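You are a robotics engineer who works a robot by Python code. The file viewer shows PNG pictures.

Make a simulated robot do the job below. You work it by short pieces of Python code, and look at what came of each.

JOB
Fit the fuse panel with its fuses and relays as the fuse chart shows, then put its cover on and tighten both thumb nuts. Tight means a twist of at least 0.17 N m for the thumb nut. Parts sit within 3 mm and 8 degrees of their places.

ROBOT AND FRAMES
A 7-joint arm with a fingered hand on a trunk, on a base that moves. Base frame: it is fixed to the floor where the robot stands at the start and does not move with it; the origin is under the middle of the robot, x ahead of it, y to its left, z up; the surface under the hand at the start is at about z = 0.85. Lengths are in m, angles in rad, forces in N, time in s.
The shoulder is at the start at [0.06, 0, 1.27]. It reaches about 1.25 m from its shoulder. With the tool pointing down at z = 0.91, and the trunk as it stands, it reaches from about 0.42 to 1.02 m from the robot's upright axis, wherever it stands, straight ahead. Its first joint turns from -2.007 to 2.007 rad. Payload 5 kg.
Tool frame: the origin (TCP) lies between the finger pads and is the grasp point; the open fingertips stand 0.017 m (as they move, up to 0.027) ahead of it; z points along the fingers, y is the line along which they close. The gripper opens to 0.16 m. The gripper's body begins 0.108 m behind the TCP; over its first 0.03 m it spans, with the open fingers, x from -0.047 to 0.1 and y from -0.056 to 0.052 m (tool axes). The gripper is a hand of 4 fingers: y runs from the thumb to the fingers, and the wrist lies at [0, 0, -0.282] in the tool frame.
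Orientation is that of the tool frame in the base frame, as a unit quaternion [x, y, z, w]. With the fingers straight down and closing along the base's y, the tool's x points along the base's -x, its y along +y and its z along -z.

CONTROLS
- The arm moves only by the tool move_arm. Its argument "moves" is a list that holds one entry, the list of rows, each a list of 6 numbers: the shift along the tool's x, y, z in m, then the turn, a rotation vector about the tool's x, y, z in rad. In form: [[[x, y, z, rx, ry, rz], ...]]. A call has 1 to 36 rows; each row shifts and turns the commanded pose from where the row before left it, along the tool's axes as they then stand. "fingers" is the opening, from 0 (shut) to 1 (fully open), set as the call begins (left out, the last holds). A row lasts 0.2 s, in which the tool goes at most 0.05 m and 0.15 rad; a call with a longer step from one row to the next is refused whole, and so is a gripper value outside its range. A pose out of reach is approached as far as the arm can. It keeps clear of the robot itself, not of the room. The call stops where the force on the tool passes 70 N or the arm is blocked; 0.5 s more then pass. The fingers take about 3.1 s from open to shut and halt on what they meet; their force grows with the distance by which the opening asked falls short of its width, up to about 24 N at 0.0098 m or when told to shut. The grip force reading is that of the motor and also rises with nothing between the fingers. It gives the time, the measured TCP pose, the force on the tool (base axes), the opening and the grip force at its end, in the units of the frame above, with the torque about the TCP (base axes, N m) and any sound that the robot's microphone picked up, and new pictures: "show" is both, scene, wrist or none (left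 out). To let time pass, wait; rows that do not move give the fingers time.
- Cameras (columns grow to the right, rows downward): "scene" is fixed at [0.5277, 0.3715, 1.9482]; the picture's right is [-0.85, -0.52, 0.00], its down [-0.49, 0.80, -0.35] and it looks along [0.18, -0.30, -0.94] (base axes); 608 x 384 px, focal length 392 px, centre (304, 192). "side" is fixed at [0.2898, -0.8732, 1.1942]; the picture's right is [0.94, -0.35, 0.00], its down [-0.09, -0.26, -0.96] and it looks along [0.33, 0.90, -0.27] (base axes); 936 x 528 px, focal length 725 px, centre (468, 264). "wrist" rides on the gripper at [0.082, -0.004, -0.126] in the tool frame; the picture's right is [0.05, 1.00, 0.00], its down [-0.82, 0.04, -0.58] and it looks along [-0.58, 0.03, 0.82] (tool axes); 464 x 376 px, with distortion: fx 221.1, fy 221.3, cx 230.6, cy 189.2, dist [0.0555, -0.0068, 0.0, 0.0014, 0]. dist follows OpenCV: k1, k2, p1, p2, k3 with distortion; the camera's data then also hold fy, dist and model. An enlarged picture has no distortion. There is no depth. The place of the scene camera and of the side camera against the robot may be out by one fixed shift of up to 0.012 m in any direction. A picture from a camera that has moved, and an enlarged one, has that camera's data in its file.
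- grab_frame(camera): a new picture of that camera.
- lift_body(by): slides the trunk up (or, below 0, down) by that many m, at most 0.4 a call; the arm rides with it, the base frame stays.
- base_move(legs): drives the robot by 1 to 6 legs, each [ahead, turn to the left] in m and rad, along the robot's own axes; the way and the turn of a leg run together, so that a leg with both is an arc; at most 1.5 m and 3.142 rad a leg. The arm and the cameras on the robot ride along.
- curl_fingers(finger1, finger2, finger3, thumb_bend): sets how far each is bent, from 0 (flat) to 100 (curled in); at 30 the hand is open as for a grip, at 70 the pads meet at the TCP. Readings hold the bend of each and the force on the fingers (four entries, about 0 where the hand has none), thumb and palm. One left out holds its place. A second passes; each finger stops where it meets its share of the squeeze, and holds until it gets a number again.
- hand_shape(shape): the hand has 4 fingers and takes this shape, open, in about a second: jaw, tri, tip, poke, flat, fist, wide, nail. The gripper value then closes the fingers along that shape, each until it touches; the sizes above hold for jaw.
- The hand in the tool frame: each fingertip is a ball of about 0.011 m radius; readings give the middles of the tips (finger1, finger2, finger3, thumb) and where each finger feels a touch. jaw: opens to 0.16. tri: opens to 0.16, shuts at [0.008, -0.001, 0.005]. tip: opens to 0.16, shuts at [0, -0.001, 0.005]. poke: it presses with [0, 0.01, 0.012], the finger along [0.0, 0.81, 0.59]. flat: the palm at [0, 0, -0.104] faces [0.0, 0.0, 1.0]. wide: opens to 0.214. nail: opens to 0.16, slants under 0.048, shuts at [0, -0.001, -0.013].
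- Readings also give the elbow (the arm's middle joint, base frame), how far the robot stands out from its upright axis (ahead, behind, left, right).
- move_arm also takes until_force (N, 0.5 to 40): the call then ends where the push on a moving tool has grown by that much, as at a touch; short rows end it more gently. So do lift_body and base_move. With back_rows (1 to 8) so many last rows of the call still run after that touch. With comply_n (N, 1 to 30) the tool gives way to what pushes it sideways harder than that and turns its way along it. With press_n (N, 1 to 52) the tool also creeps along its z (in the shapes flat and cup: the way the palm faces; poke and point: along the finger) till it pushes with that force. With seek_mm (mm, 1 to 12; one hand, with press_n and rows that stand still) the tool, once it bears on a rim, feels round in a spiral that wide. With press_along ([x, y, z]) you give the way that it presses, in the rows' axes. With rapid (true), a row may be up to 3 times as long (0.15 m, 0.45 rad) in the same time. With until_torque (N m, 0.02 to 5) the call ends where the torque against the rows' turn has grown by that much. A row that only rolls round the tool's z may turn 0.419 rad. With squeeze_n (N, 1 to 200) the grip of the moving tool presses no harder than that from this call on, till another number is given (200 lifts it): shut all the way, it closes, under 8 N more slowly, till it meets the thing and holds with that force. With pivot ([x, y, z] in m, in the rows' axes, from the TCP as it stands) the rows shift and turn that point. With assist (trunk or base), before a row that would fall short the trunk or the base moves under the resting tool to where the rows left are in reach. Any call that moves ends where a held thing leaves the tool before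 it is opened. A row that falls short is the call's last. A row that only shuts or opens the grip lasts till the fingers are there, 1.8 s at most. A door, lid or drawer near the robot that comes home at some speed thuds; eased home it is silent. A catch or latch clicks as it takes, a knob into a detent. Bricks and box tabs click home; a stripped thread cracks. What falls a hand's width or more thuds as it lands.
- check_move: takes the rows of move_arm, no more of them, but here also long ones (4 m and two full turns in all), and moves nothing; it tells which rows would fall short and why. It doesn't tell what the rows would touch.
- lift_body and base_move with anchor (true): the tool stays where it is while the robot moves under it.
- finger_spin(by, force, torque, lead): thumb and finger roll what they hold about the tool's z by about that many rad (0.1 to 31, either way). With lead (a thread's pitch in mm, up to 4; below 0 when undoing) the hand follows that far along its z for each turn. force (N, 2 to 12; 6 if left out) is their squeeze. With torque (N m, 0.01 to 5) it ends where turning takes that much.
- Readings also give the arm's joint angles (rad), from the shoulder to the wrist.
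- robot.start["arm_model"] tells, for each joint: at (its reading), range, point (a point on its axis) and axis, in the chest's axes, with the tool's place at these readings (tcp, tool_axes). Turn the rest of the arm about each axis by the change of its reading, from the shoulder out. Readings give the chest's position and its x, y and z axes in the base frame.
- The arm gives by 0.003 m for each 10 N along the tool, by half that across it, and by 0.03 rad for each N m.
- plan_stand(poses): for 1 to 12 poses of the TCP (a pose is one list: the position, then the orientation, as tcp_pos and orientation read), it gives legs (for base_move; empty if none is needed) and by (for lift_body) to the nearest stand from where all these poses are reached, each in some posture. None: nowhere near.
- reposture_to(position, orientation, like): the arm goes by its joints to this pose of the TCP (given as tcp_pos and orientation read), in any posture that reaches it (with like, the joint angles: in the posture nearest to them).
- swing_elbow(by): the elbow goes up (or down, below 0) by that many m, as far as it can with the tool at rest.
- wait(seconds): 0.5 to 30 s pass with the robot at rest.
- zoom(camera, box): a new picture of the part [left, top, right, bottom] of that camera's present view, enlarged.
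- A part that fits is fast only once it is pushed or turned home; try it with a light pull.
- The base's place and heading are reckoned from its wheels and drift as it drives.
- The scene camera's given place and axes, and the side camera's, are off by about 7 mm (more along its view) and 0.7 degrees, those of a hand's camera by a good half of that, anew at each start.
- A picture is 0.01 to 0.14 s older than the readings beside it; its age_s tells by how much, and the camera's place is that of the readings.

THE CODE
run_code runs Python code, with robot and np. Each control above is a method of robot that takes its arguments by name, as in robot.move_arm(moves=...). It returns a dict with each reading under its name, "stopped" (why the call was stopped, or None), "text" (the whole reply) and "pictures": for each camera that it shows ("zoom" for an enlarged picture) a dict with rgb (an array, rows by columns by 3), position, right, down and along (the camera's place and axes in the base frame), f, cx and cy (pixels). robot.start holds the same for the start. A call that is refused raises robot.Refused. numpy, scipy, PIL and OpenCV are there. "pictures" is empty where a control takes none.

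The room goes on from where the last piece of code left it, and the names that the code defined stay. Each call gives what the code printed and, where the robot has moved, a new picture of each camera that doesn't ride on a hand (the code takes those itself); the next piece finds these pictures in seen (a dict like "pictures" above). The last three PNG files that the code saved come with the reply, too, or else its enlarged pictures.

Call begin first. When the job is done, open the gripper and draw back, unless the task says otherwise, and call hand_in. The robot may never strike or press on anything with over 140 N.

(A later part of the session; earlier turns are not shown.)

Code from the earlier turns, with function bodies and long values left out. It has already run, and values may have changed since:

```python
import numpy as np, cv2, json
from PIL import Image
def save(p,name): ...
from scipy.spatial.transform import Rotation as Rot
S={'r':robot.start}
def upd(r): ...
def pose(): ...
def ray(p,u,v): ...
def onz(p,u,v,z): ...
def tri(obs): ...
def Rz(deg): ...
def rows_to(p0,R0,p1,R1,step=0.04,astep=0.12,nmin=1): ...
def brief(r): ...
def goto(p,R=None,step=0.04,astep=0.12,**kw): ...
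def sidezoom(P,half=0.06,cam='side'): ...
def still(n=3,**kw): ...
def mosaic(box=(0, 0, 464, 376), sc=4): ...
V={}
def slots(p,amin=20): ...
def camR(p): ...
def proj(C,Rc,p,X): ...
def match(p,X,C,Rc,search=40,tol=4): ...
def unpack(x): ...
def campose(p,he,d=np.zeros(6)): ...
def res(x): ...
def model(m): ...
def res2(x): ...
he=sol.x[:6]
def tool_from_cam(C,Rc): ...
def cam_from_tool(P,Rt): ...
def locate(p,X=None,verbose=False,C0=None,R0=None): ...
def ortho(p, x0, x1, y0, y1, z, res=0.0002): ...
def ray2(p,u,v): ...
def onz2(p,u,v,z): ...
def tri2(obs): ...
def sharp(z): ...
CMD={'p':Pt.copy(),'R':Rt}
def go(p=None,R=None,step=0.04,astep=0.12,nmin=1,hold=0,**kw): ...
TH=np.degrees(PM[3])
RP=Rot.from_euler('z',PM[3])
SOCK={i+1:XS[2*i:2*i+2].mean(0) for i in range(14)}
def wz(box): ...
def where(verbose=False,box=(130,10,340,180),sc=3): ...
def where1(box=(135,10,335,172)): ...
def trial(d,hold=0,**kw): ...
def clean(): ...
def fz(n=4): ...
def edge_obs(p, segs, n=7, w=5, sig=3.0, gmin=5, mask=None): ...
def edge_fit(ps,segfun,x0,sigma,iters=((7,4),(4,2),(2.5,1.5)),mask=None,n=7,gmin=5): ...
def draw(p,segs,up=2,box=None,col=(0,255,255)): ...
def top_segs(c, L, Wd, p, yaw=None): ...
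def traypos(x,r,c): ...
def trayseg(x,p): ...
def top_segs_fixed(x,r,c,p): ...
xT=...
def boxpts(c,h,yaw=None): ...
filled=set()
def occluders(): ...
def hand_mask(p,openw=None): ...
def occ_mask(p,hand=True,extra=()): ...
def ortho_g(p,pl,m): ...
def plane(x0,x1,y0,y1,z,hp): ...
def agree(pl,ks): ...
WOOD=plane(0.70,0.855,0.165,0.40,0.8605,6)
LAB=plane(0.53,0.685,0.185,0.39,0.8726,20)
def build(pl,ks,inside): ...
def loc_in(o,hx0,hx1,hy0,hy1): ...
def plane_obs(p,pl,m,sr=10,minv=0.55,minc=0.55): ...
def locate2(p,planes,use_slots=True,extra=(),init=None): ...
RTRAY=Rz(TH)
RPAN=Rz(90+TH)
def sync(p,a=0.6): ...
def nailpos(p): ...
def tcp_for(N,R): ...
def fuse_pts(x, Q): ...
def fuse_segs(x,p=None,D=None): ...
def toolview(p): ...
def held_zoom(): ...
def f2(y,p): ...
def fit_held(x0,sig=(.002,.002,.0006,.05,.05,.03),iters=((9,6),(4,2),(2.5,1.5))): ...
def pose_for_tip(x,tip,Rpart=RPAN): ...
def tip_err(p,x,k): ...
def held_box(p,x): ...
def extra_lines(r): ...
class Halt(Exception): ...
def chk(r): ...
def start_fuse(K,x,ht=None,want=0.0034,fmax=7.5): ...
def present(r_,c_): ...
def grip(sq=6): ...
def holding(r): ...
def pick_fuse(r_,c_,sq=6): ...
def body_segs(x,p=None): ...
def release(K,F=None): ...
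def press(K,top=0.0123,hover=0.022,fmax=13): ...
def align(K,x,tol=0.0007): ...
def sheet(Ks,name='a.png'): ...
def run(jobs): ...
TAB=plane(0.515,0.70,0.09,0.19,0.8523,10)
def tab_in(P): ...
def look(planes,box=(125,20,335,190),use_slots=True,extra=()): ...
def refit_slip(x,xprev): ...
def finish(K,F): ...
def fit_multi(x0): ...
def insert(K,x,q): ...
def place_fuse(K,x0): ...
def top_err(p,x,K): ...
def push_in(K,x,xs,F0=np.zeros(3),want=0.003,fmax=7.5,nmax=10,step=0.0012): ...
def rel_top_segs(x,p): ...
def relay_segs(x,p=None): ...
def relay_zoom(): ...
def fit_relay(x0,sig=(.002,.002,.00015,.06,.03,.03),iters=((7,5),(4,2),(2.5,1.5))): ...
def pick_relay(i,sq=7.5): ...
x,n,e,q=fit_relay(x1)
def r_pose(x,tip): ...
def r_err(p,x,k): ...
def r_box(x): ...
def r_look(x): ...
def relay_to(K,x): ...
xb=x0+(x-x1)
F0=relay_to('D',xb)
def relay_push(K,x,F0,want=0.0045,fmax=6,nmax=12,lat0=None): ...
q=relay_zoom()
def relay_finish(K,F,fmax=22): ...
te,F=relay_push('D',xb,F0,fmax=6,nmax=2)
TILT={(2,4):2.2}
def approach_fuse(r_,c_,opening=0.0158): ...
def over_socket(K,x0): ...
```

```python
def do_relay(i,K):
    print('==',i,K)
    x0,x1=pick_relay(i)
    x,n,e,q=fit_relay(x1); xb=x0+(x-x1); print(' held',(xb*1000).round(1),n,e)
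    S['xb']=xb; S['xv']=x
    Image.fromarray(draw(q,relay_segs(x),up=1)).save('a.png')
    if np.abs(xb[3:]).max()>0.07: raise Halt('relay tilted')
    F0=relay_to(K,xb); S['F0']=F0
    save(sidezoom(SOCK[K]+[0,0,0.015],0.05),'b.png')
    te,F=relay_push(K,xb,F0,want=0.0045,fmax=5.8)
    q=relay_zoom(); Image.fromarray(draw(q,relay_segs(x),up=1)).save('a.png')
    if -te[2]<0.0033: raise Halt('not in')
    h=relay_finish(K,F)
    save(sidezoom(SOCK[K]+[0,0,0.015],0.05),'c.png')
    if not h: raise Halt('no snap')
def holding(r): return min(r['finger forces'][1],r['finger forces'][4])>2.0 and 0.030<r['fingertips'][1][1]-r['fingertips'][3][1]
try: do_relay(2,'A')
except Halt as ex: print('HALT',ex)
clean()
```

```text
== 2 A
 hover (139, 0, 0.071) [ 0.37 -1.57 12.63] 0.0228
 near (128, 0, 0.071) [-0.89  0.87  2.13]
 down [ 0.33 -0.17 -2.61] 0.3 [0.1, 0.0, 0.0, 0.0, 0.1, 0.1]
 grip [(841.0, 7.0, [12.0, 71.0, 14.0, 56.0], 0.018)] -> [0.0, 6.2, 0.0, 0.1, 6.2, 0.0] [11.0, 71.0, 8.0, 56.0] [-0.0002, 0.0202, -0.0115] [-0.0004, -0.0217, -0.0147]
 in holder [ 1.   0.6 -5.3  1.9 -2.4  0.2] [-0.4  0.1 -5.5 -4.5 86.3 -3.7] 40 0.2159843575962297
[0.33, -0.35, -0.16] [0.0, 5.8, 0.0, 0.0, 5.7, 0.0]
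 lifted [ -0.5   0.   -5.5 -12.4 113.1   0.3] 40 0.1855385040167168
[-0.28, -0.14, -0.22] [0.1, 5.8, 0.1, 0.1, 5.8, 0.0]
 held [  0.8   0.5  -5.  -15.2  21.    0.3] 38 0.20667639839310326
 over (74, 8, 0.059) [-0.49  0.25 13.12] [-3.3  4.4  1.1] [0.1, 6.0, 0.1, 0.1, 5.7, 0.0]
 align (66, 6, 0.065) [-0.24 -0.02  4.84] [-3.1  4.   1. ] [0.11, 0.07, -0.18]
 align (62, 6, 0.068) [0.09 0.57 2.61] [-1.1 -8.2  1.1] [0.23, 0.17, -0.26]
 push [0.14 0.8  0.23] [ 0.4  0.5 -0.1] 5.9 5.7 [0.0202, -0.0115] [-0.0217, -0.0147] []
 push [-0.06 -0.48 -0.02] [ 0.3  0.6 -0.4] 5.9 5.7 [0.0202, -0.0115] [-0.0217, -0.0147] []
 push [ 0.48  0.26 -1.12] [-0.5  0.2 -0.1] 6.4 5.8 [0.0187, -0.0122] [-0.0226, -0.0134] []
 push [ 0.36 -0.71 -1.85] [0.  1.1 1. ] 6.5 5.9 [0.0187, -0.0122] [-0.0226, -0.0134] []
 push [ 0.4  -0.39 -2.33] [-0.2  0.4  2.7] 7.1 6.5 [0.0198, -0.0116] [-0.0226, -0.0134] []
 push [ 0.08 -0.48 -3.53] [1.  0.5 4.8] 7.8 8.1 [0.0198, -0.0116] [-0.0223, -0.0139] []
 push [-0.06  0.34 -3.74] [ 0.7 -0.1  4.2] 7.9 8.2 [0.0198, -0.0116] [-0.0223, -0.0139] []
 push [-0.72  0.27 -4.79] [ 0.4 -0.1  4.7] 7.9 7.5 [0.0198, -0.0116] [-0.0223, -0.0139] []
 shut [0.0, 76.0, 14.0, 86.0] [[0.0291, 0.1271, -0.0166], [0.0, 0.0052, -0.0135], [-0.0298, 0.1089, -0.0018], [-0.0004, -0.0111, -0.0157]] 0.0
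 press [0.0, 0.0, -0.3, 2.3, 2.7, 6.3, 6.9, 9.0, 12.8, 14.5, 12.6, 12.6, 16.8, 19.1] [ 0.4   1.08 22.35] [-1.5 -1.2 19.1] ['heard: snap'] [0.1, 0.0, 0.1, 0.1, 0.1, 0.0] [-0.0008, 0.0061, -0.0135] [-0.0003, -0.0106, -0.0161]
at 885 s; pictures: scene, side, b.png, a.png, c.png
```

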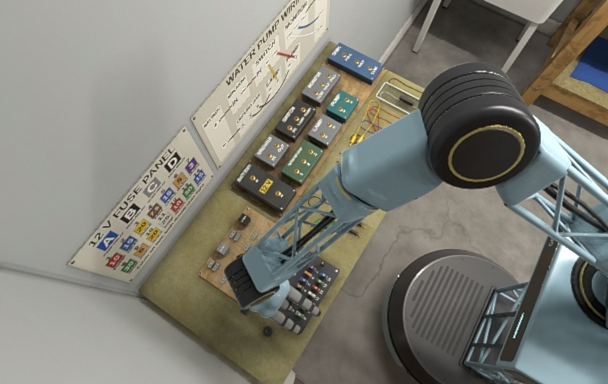

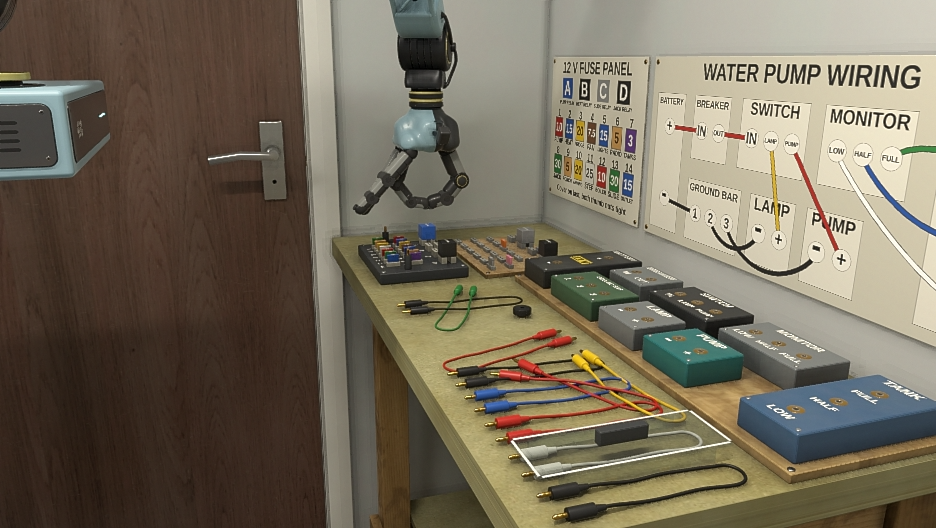

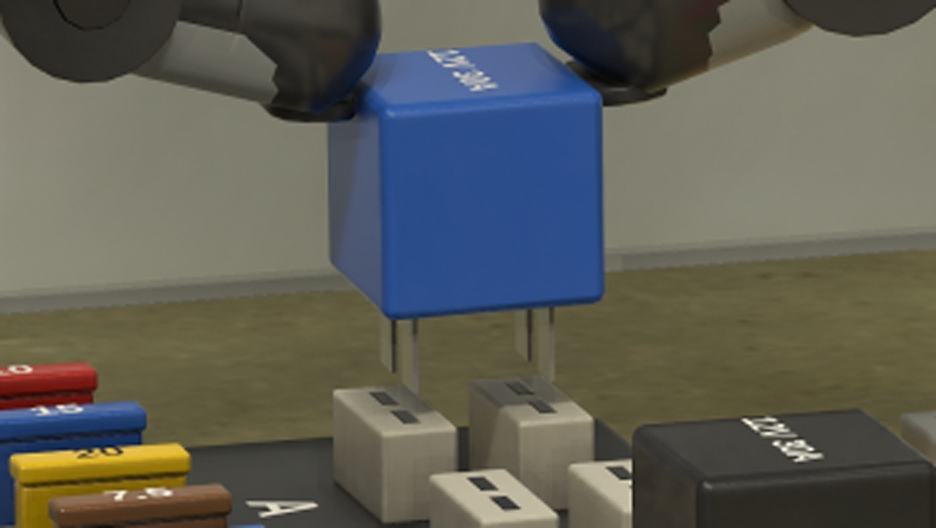

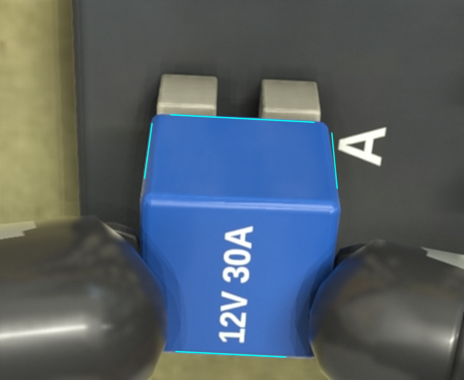

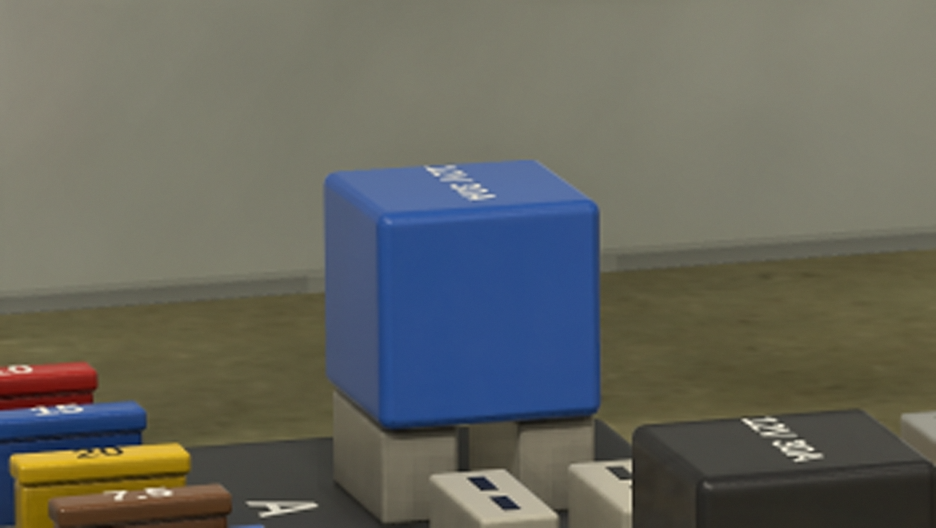

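```python
try: do_relay(3,'B')
except Halt as ex: print('HALT',ex)
clean()
```

```text
== 3 B
 hover (86, 0, 0.046) [-0.18 -2.82 11.86] 0.0242
 near (83, 0, 0.064) [-0.18  0.81  2.95]
 down [ 0.22  1.16 -2.81] 0.2 [0.0, 0.0, 0.0, 0.0, 0.0, 0.1]
 near (82, 0, 0.05) [0.45 0.6  2.01]
 down [-0.29  0.32 -2.4 ] 0.2 [0.1, 0.0, 0.1, 0.0, 0.0, 0.0]
 down [-0.31  0.38 -2.38] 0.4 [0.1, 0.1, 0.0, 0.0, 0.0, 0.0]
 down [ 1.35  0.08 -2.96] 0.2 [0.0, 0.0, 0.1, 0.0, 0.0, 0.0]
 near (82, 0, 0.052) [1.27 0.28 4.28]
 down [ 0.43  0.59 -3.45] 0.2 [0.0, 0.0, 0.1, 0.0, 0.0, 0.1]
 grip [(896.4, 7.3, [8.0, 71.0, 9.0, 56.0], 0.0192)] -> [0.0, 6.7, 0.0, 0.0, 4.7, 0.0] [4.0, 71.0, 4.0, 56.0] [-0.0004, 0.0201, -0.0121] [0.0003, -0.0223, -0.0135]
 in holder [ 1.8  0.3 -5.9  4.5 -0.8  7.1] [ 1.2  0.1 -5.6 29.3 29.3 16.9] 38 0.15644301126781002
[-0.64, -0.1, -0.42] [0.1, 5.8, 0.0, 0.1, 4.7, 0.0]
 lifted [ 1.5 -0.  -5.2  9.1  9.8  2.5] 38 0.2171799150378257
[-0.23, -0.23, 0.17] [0.0, 5.2, 0.0, 0.0, 5.0, 0.0]
 held [  2.2   0.5  -5.6   9.8 -29.2  12.1] 37 0.23587875608041228
 over (72, 4, 0.049) [-1.38 -0.67 12.11] [ 1.8  9.2 -4. ] [0.1, 5.2, 0.0, 0.0, 5.1, 0.1]
 align (67, 4, 0.044) [-0.25 -0.22  5.27] [-3.   1.9 -4.1] [-0.1, 0.34, -0.26]
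 align (61, 4, 0.057) [0.27 0.59 1.49] [ 4.5 -2.8  4.8] [-0.06, -0.01, -0.64]
 push [0.28 0.75 0.12] [-0.3  0.1 -0.5] 5.6 4.9 [0.019, -0.0116] [-0.0223, -0.0135] []
 push [ 0.23  0.81 -0.58] [-0.8 -0.5  0.5] 6.3 5.2 [0.019, -0.0116] [-0.0223, -0.0135] []
 push [ 0.45  0.33 -1.05] [-1.2  0.5  2.2] 7.4 5.4 [0.019, -0.0116] [-0.0223, -0.0135] []
 push [ 0.32 -0.68 -2.  ] [-0.9  1.2  3.2] 7.9 6.4 [0.019, -0.0116] [-0.0223, -0.0135] []
 push [ 0.34 -0.51 -2.51] [-0.7  0.9  4.3] 8.4 6.6 [0.019, -0.0116] [-0.0223, -0.0135] []
 push [ 0.39 -0.4  -2.76] [-1.4  0.2  5. ] 8.6 6.5 [0.019, -0.0116] [-0.0223, -0.0135] []
 push [ 0.14  0.4  -4.15] [-0.7 -0.1  5.6] 8.0 6.4 [0.019, -0.0116] [-0.0223, -0.0135] []
 push [ 0.1  -0.41 -4.85] [-0.4  0.4  6.2] 8.3 6.0 [0.0197, -0.0121] [-0.0223, -0.0135] []
 shut [0.0, 76.0, 0.0, 86.0] [[0.0302, 0.1253, -0.0162], [-0.0002, 0.0054, -0.0129], [-0.0298, 0.127, -0.017], [0.0003, -0.0112, -0.0148]] 0.0
 press [-0.0, 0.3, -0.4, 1.5, 3.0, 7.7, 7.6, 10.7, 13.6, 16.1, 13.4, 14.2, 17.3] [ 0.2   0.23 22.7 ] [-2.3  0.4 17.3] ['heard: snap'] [0.0, 0.0, 0.0, 0.0, 0.1, 0.1] [0.0007, 0.0055, -0.0139] [0.0, -0.011, -0.0154]
at 937 s; pictures: scene, side, b.png, a.png, c.png
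```

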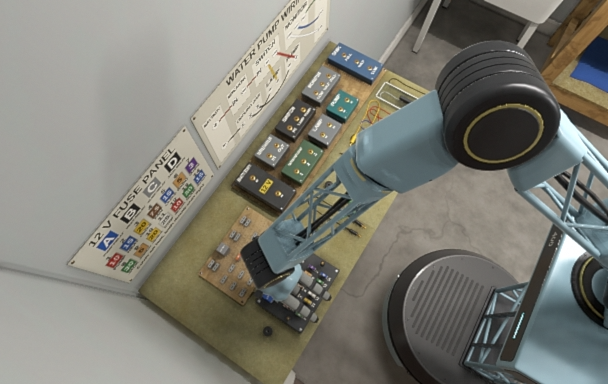

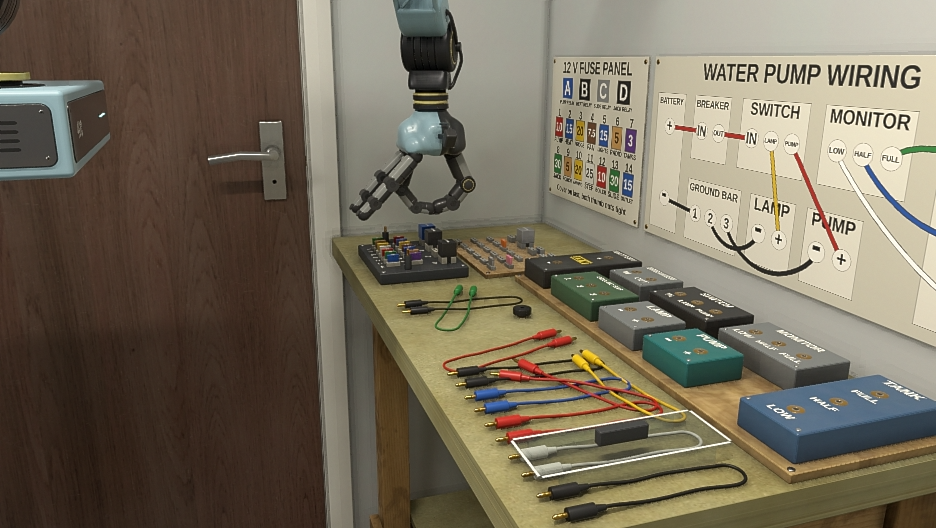

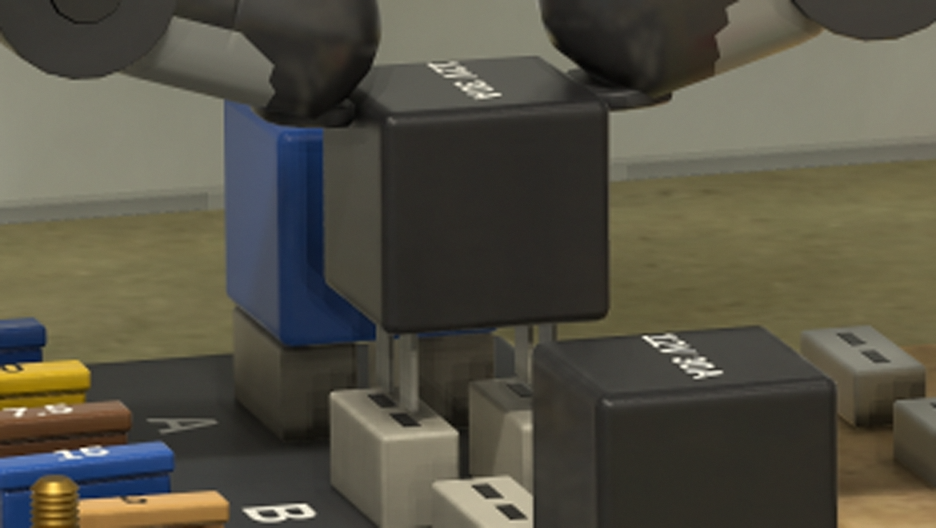

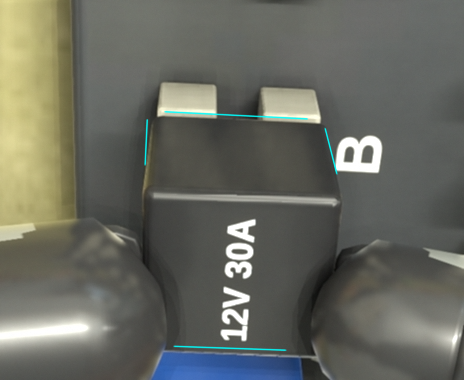

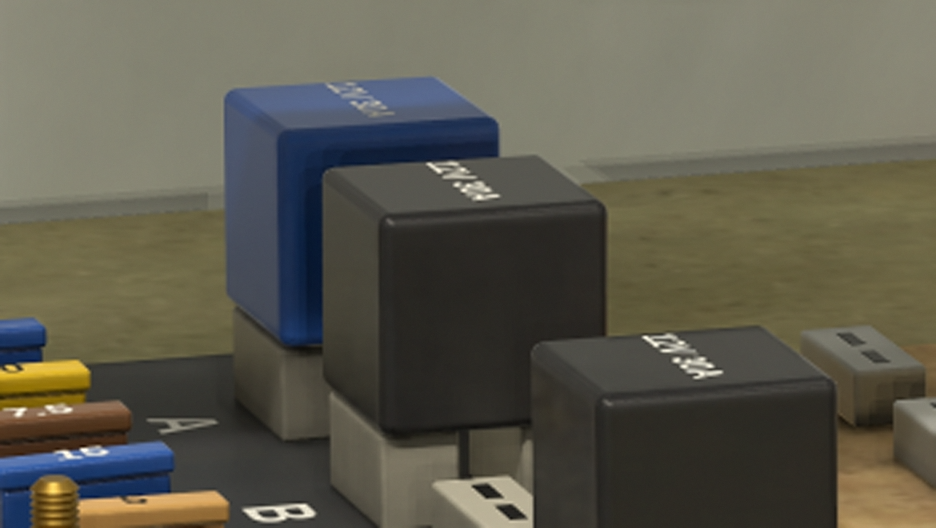

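```python
try: do_relay(1,'C')
except Halt as ex: print('HALT',ex)
clean()
```

```text
== 1 C
 hover (128, 0, 0.055) [-0.24  0.18 12.76] 0.0224
 near (110, 0, 0.057) [0.83 0.59 1.49]
 down [ 1.07  0.33 -2.64] 0.3 [0.0, 0.0, 0.0, 0.0, 0.0, 0.1]
 grip [(942.9, 7.3, [13.0, 71.0, 13.0, 56.0], 0.0181)] -> [0.1, 6.4, 0.1, 0.1, 5.6, 0.1] [8.0, 71.0, 12.0, 56.0] [0.0002, 0.0193, -0.0121] [-0.0003, -0.022, -0.0136]
 in holder [ 1.6  0.9 -5.5  2.5  3.5 -4.6] [ 0.7  0.6 -5.6  6.2 56.9  7.5] 39 0.20222264597510864
[-0.08, 0.24, -0.5] [0.1, 5.8, 0.0, 0.0, 5.8, 0.0]
 lifted [ 0.6  0.4 -5.5 14.4 65.1  8.5] 39 0.2657819626554934
[-0.13, 0.1, -0.36] [0.0, 5.8, 0.0, 0.1, 5.7, 0.0]
 held [  0.8   0.8  -5.2 -11.9  63.5 -18.9] 40 0.16365353246948047
 over (71, 0, 0.065) [-0.53  0.03 11.23] [ 0.3 -1.6  4. ] [0.0, 5.8, 0.0, 0.1, 5.7, 0.0]
 align (68, 0, 0.068) [-0.28  0.42  6.87] [-0.1 -2.1  3.6] [-0.15, -0.05, -0.36]
 align (61, 0, 0.055) [0.83 1.29 1.89] [-0.4 -1.8 -5.4] [-0.01, 0.02, -0.12]
 align (60, 0, 0.066) [0.41 0.27 1.78] [-7.2  3.4  3.7] [-0.07, -0.07, -0.08]
 push [0.47 0.39 0.55] [-0.4  0.1 -0.6] 5.8 5.7 [0.0193, -0.0121] [-0.022, -0.0136] []
 push [ 0.01 -0.77 -0.49] [-0.6  0.3  1.2] 6.8 5.7 [0.0193, -0.0121] [-0.022, -0.0136] []
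 push [-0.03 -0.71 -0.9 ] [-0.9  0.4  2.3] 7.3 6.1 [0.0193, -0.0121] [-0.022, -0.0136] []
 push [-0.04 -0.57 -1.72] [-0.8  0.2  4.4] 7.9 6.6 [0.0193, -0.0121] [-0.022, -0.0136] []
 push [ 0.1   0.25 -2.07] [-1.3 -1.2  5.8] 8.0 5.9 [0.0193, -0.0121] [-0.022, -0.0136] []
 push [ 0.28  0.19 -2.41] [-0.6 -0.6  5.5] 8.0 5.8 [0.0193, -0.0121] [-0.022, -0.0136] []
 push [ 0.29 -0.5  -3.59] [-0.3 -0.5  7.2] 8.5 6.9 [0.0193, -0.0121] [-0.022, -0.0136] []
 shut [0.0, 76.0, 0.0, 86.0] [[0.0307, 0.1258, -0.0163], [0.0009, 0.0053, -0.0134], [-0.0304, 0.1271, -0.0166], [-0.0001, -0.0115, -0.0143]] 0.1
 press [0.3, 0.5, 4.0, 5.5, 7.0, 10.0, 12.2, 12.2, 15.6, 13.3, 12.9, 16.8] [ 0.28  0.56 23.07] [-1.3 -1.8 16.8] ['heard: snap'] [0.1, 0.1, 0.1, 0.0, 0.0, 0.0] [0.0003, 0.0064, -0.0142] [0.0005, -0.0102, -0.0161]
at 983 s; pictures: scene, side, b.png, a.png, c.png
```

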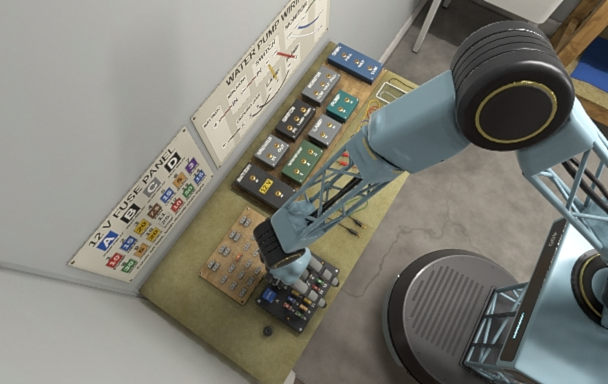

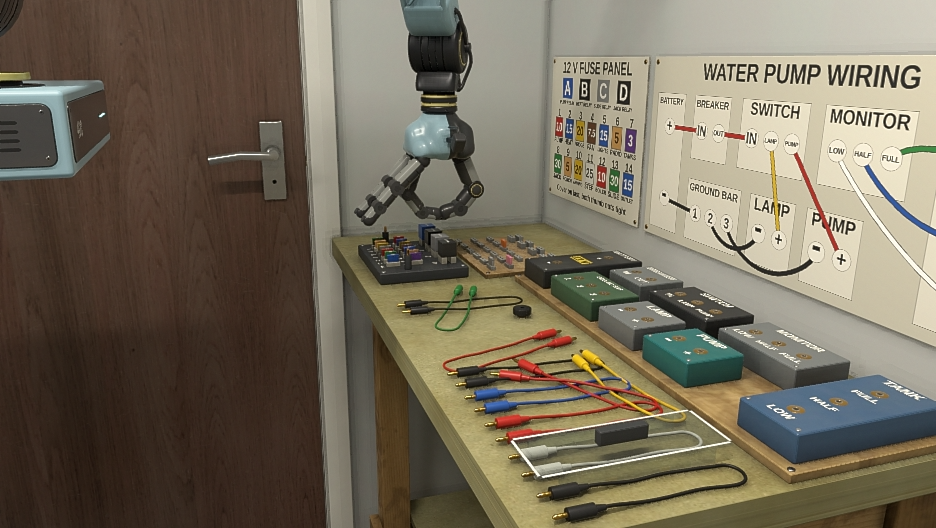

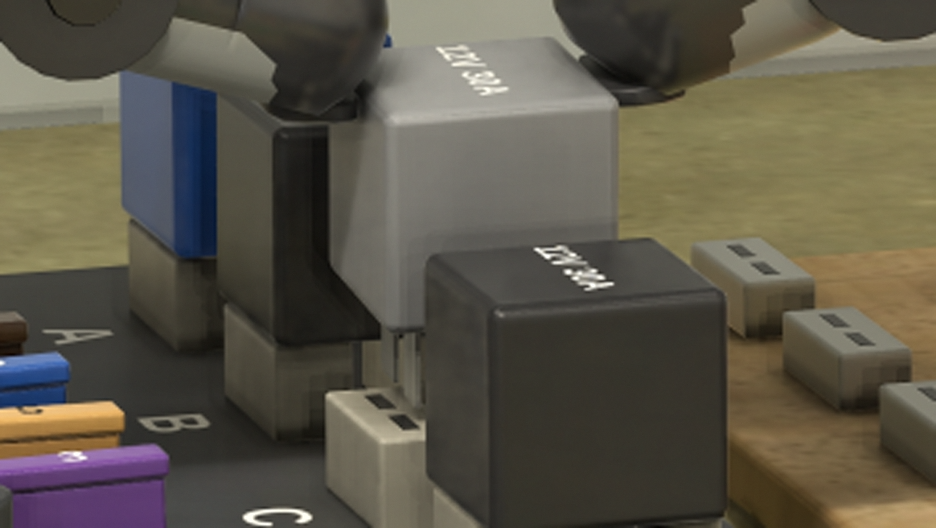

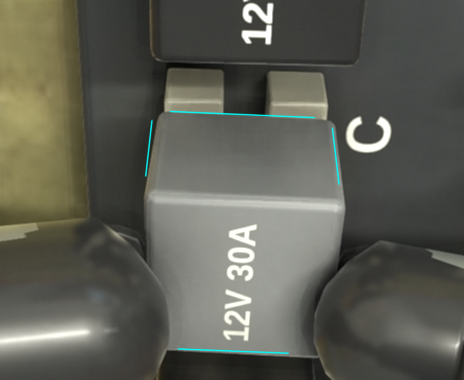

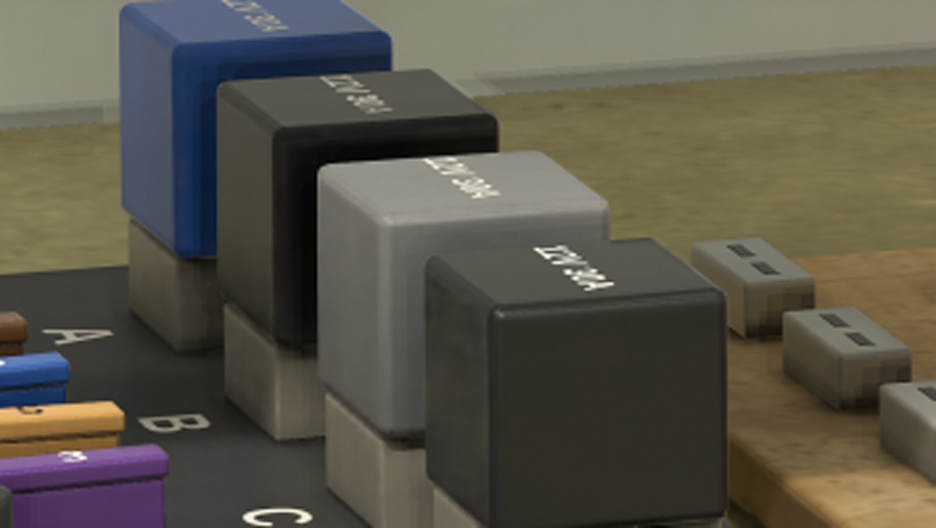

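```python
chk(go([*CMD['p'][:2],0.98])); r=upd(robot.hand_shape(shape='tip'))
chk(go([0.60,0.285,0.96],Rz(TH),hold=2))
p=mosaic(box=(100,30,370,220),sc=5); p['ft']=S['r']['fingertips']; print(locate2(p,[LAB,TAB,WOOD])); sync(p,0.8); V['m']=p
Image.fromarray(np.rot90(p['rgb'],2)).save('a.png')
save(sidezoom([0.61,0.28,0.885],0.11),'b.png')
z=robot.zoom(camera='side',box=[548,70,648,215])['pictures']['zoom']; save(z,'c.png'); clean()
```

```text
(108, 0, 0.113)
at 988 s; pictures: scene, side, a.png, b.png, c.png
```

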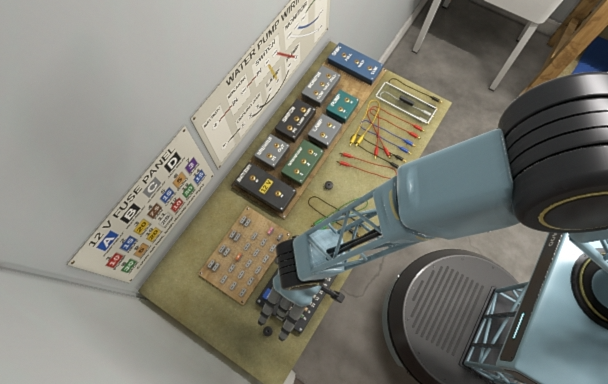

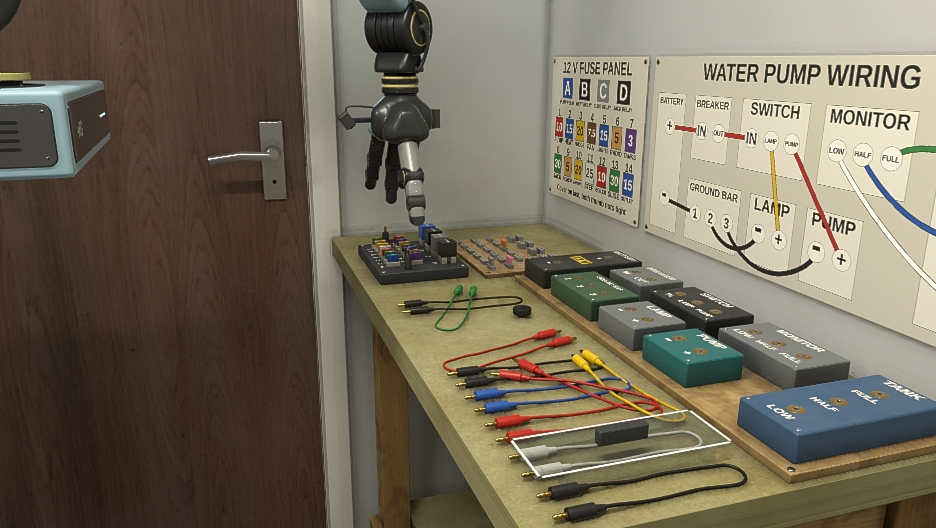

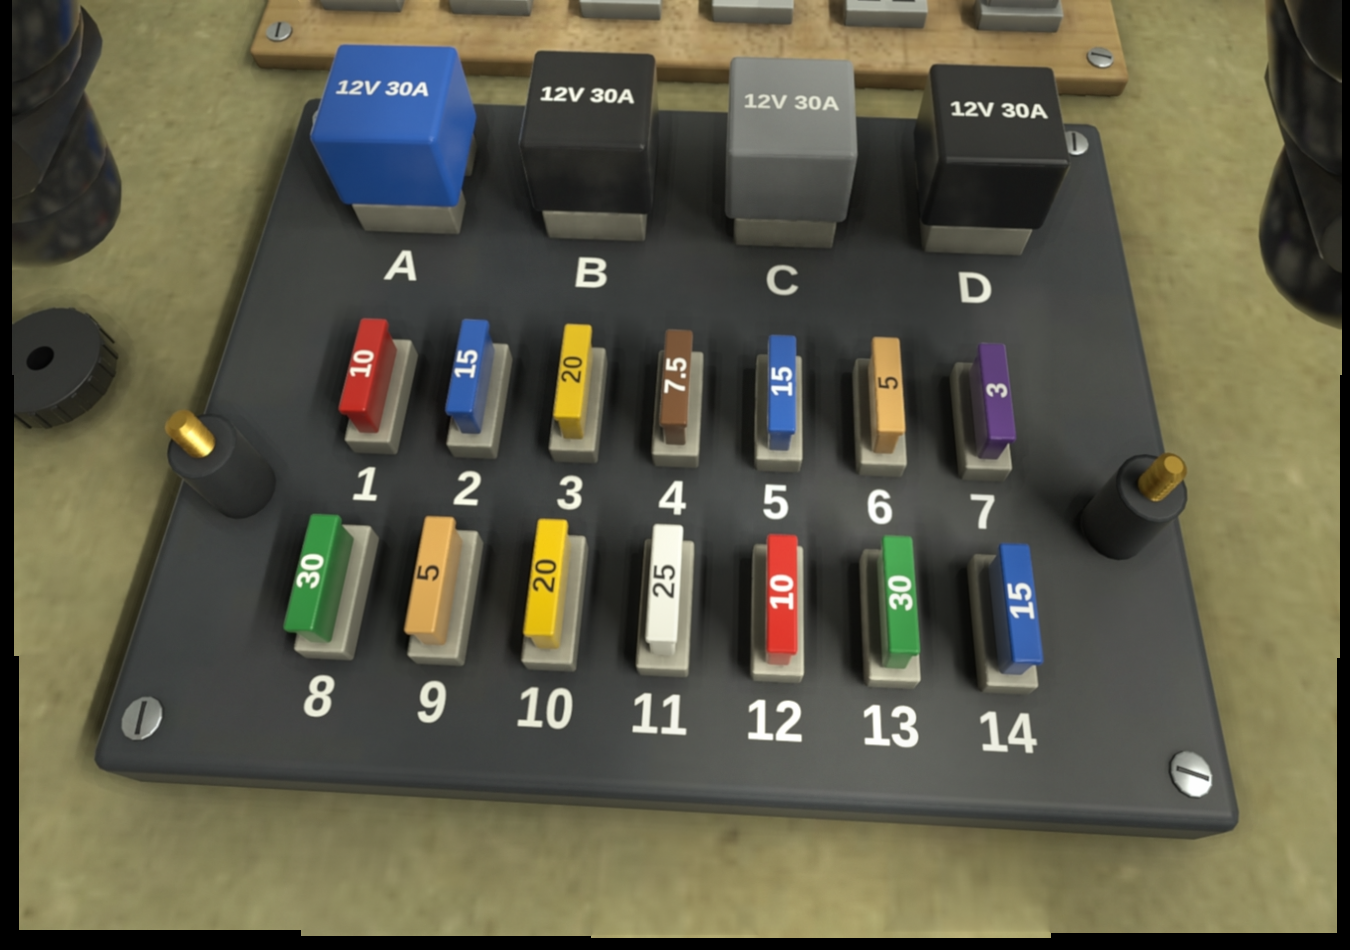

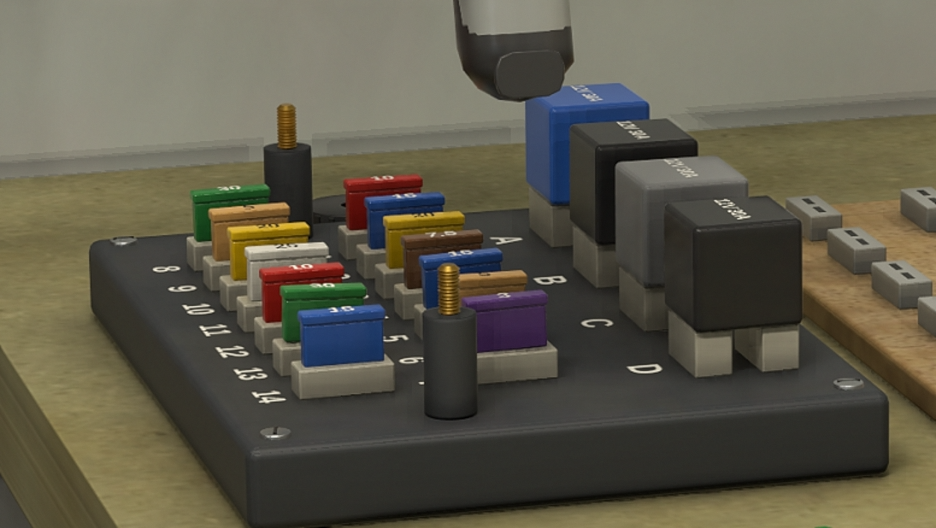

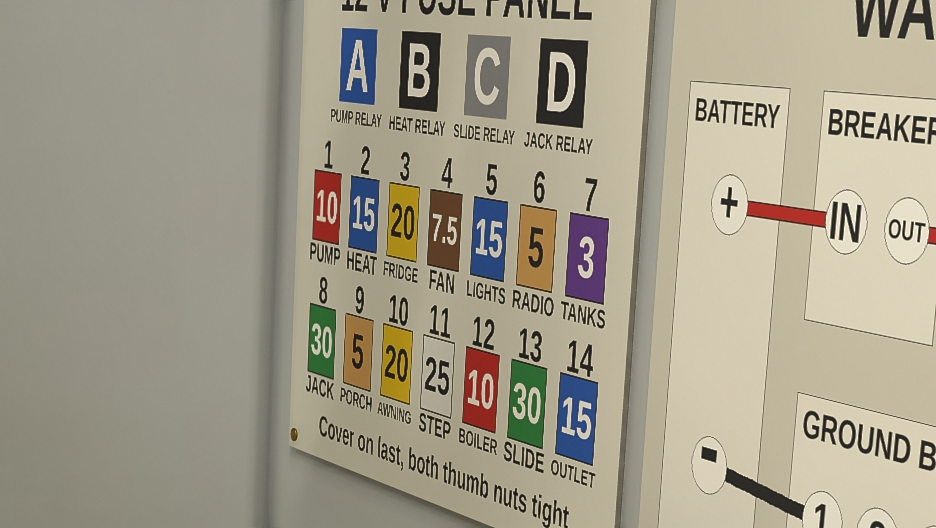

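```python
chk(go([0.60,0.28,1.02])); CV={}
def survey(k,P,R,box=(40,0,424,260),sc=3):
    chk(go(P,R,hold=3)); p=mosaic(box=box,sc=sc); p['ft']=S['r']['fingertips']
    p['Crep'],p['Rrep']=campose(p,he); Cc,Rc=cam_from_tool(CMD['p'],CMD['R']); p['Ccmd'],p['Rcmd']=Cc,Rc
    p['C']=(p['Crep']+Cc)/2; p['R']=p['Rrep']; CV[k]=p; print(k,(p['Crep']-Cc)*1000,(Rc.inv()*p['Rrep']).as_rotvec()*1000,S['r']['joint angles'])
chk(go([0.62,-0.40,1.02],Rz(0)))
survey('a',[0.60,-0.41,0.98],Rz(0)); survey('b',[0.69,-0.41,0.98],Rz(0)); survey('c',[0.62,-0.39,0.99],Rz(90))
for k in 'abc': save(CV[k],k+'.png')
clean()
```

```text
a [ 2.6091 -0.498  -1.3977] [ 1.2295  1.4865 -4.3731] [0.836, 0.768, 0.253, 1.758, -0.295, 0.653, -1.99]
b [ 2.2055 -1.6993 -0.4043] [ 5.2062  2.4138 -1.0346] [0.737, 0.873, 0.241, 1.518, -0.264, 0.785, -1.963]
c [4.3998 0.0088 2.0838] [2.9527 8.5234 1.0592] [1.265, 1.026, 0.984, 1.737, -1.028, 0.991, -3.009]
at 999 s; pictures: scene, side, a.png, b.png, c.png
```

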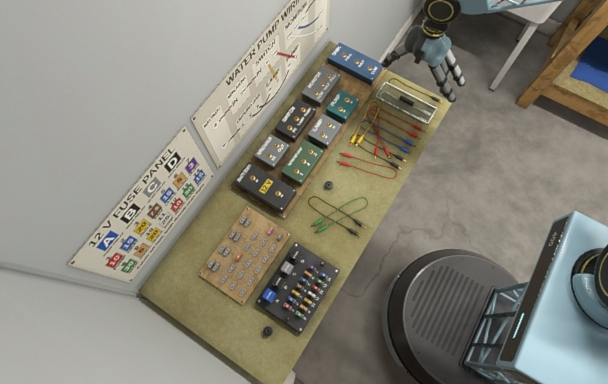

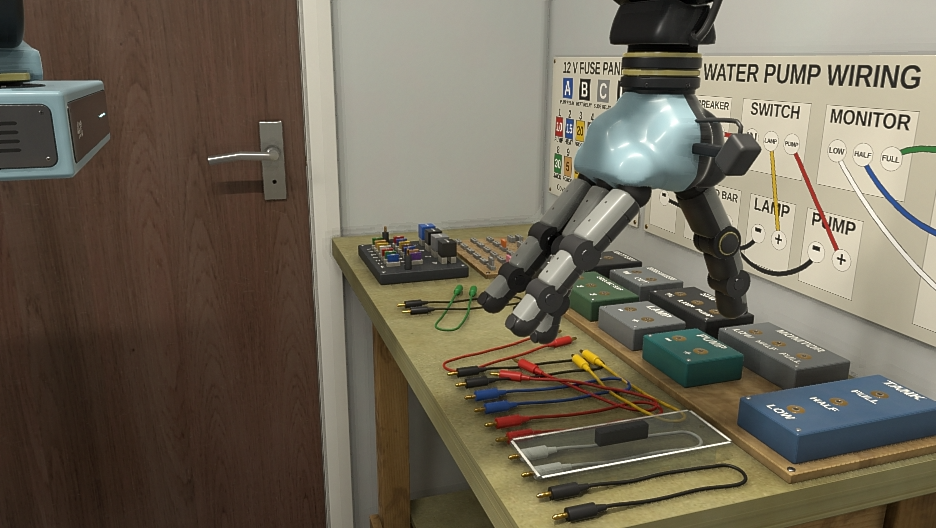

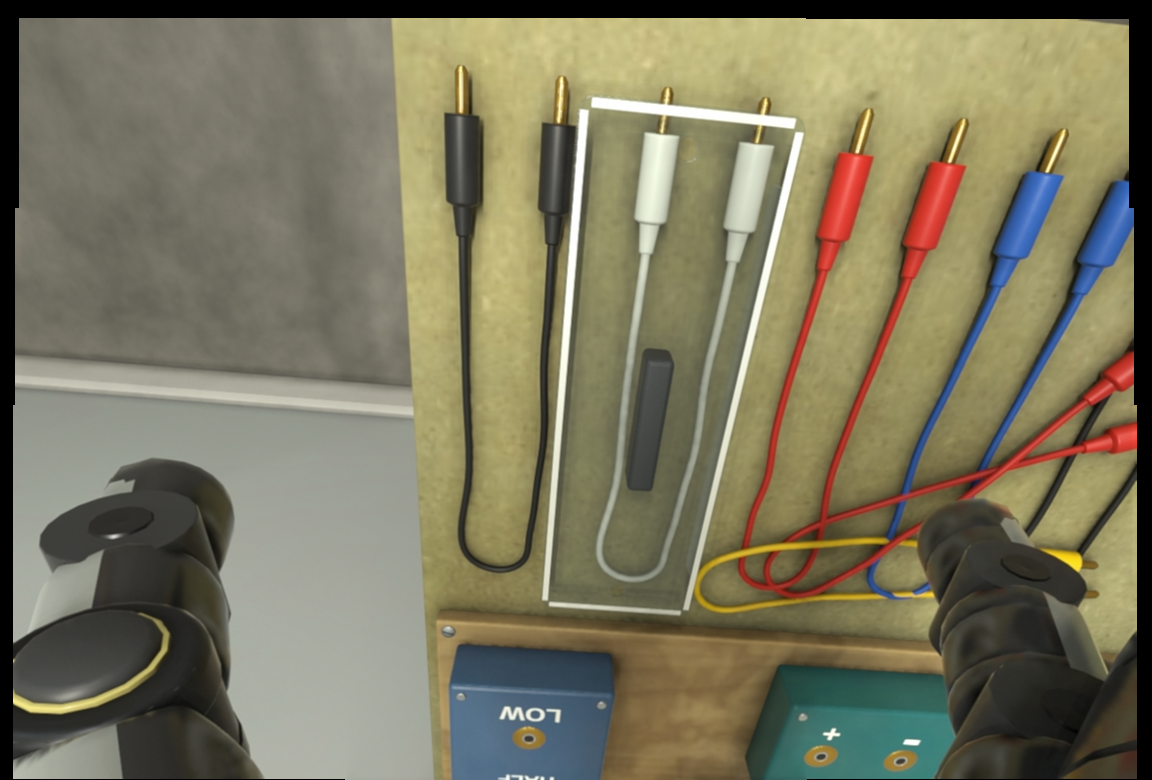

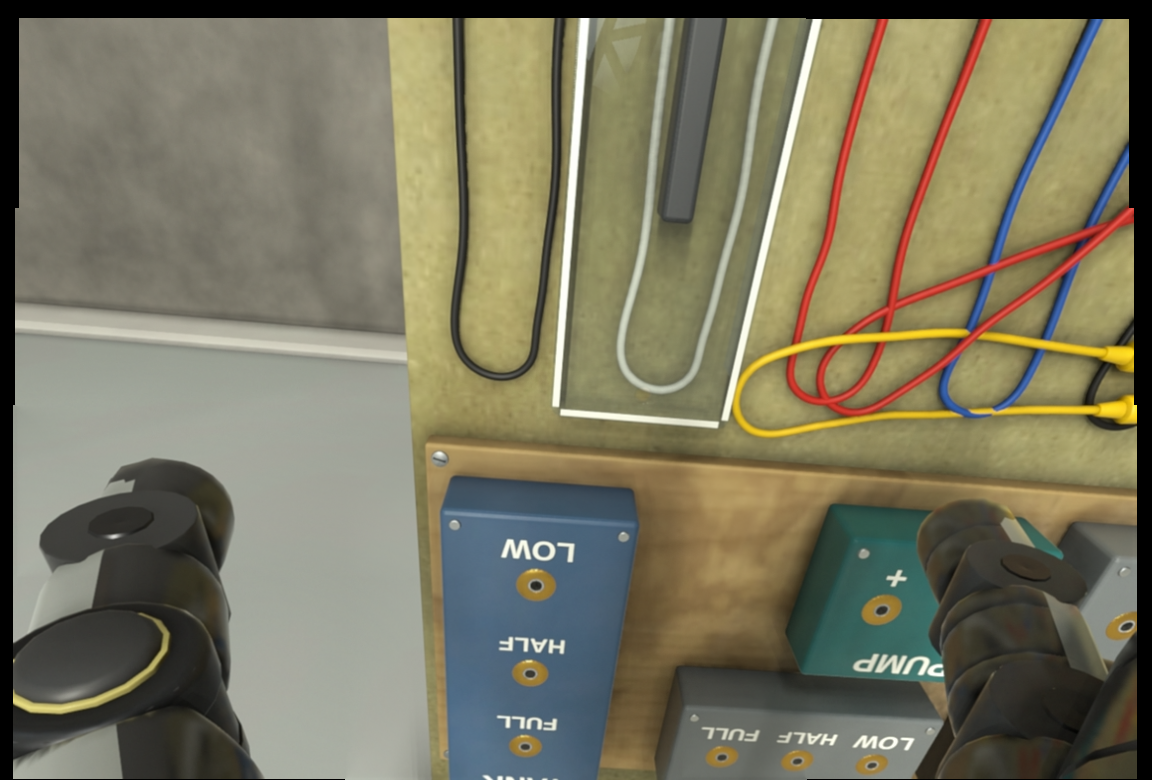

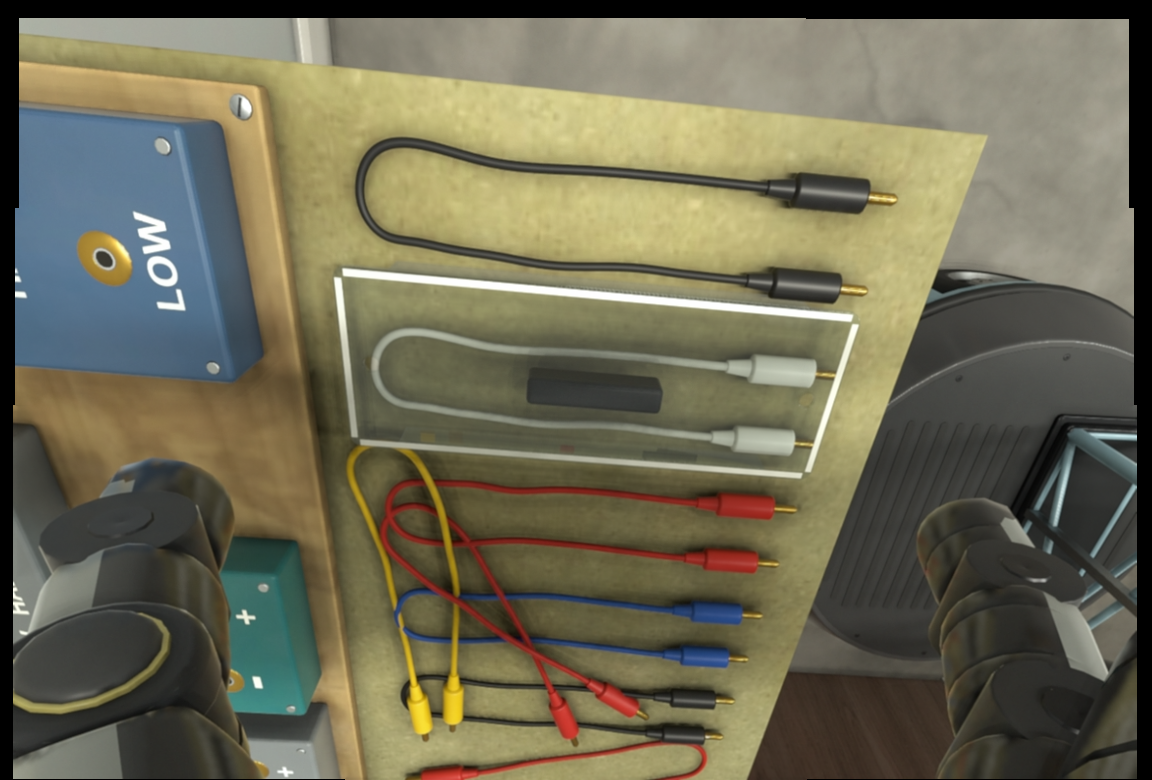

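```python
a,b,c=CV['a'],CV['b'],CV['c']
print('near-right end of -y stripe',tri2([(a,584,110),(c,852,318)]))
print('far end of -y stripe',tri2([(a,545,599),(b,556,405),(c,343,272)]))
print('near end of +y stripe',tri2([(a,799,133),(c,801,475)]))
print('far end of +y stripe',tri2([(a,687,609),(b,725,420),(c,360,442)]))
print('near short stripe',tri2([(a,592,102),(c,854,325)]),tri2([(a,796,123),(c,808,471)]))
print('far short stripe',tri2([(a,549,604),(b,561,412),(c,338,277)]),tri2([(a,681,612),(b,718,425),(c,354,437)]))
print('handle far top corners',tri2([(a,628,488),(b,664,220),(c,528,380)]),tri2([(a,650,490),(b,690,222),(c,528,402)]))
print('handle near top corners',tri2([(a,644,362),(c,662,390)]),tri2([(a,672,365),(c,659,412)]))
print('hole',tri2([(a,689,155),(c,806,399)]))
survey('d',[0.59,-0.41,0.94],Rz(0),box=(170,30,330,200),sc=6); save(CV['d'],'a.png')
save(sidezoom([0.62,-0.41,0.87],0.13),'b.png')
survey('e',[0.73,-0.41,0.95],Rz(0),box=(170,30,330,170),sc=6); save(CV['e'],'c.png'); clean()
```

```text
near-right end of -y stripe (array([ 0.5227, -0.4128,  0.8727]), [0.0001, 0.0001])
far end of -y stripe (array([ 0.7015, -0.4184,  0.8731]), [0.0006, 0.0011, 0.0007])
near end of +y stripe (array([ 0.5248, -0.3493,  0.8718]), [0.0003, 0.0003])
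far end of +y stripe (array([ 0.7043, -0.3549,  0.8724]), [0.0007, 0.0007, 0.0008])
near short stripe (array([ 0.5208, -0.4104,  0.8719]), [0.0001, 0.0001]) (array([ 0.5224, -0.351 ,  0.8716]), [0.0005, 0.0005])
far short stripe (array([ 0.7036, -0.4166,  0.8739]), [0.0006, 0.0011, 0.001]) (array([ 0.7064, -0.3571,  0.8724]), [0.0005, 0.0007, 0.0007])
handle far top corners (array([ 0.6374, -0.3886,  0.8861]), [0.0005, 0.001, 0.0005]) (array([ 0.6374, -0.3807,  0.8869]), [0.0004, 0.0008, 0.0006])
handle near top corners (array([ 0.5897, -0.3888,  0.8882]), [0.0001, 0.0001]) (array([ 0.5899, -0.3799,  0.8881]), [0.0005, 0.0005])
hole (array([ 0.5317, -0.3815,  0.8727]), [0.0009, 0.0009])
d [ 3.3067 -1.3988  1.0986] [ 4.9201  1.6173 -2.3423] [1.122, 0.92, 0.642, 1.77, -0.796, 0.737, -1.62]
e [-0.1904 -4.1985  0.5964] [ 7.1246  2.9818 -2.9133] [0.949, 1.066, 0.667, 1.405, -0.744, 0.934, -1.656]
at 1004 s; pictures: scene, side, a.png, b.png, c.png
```

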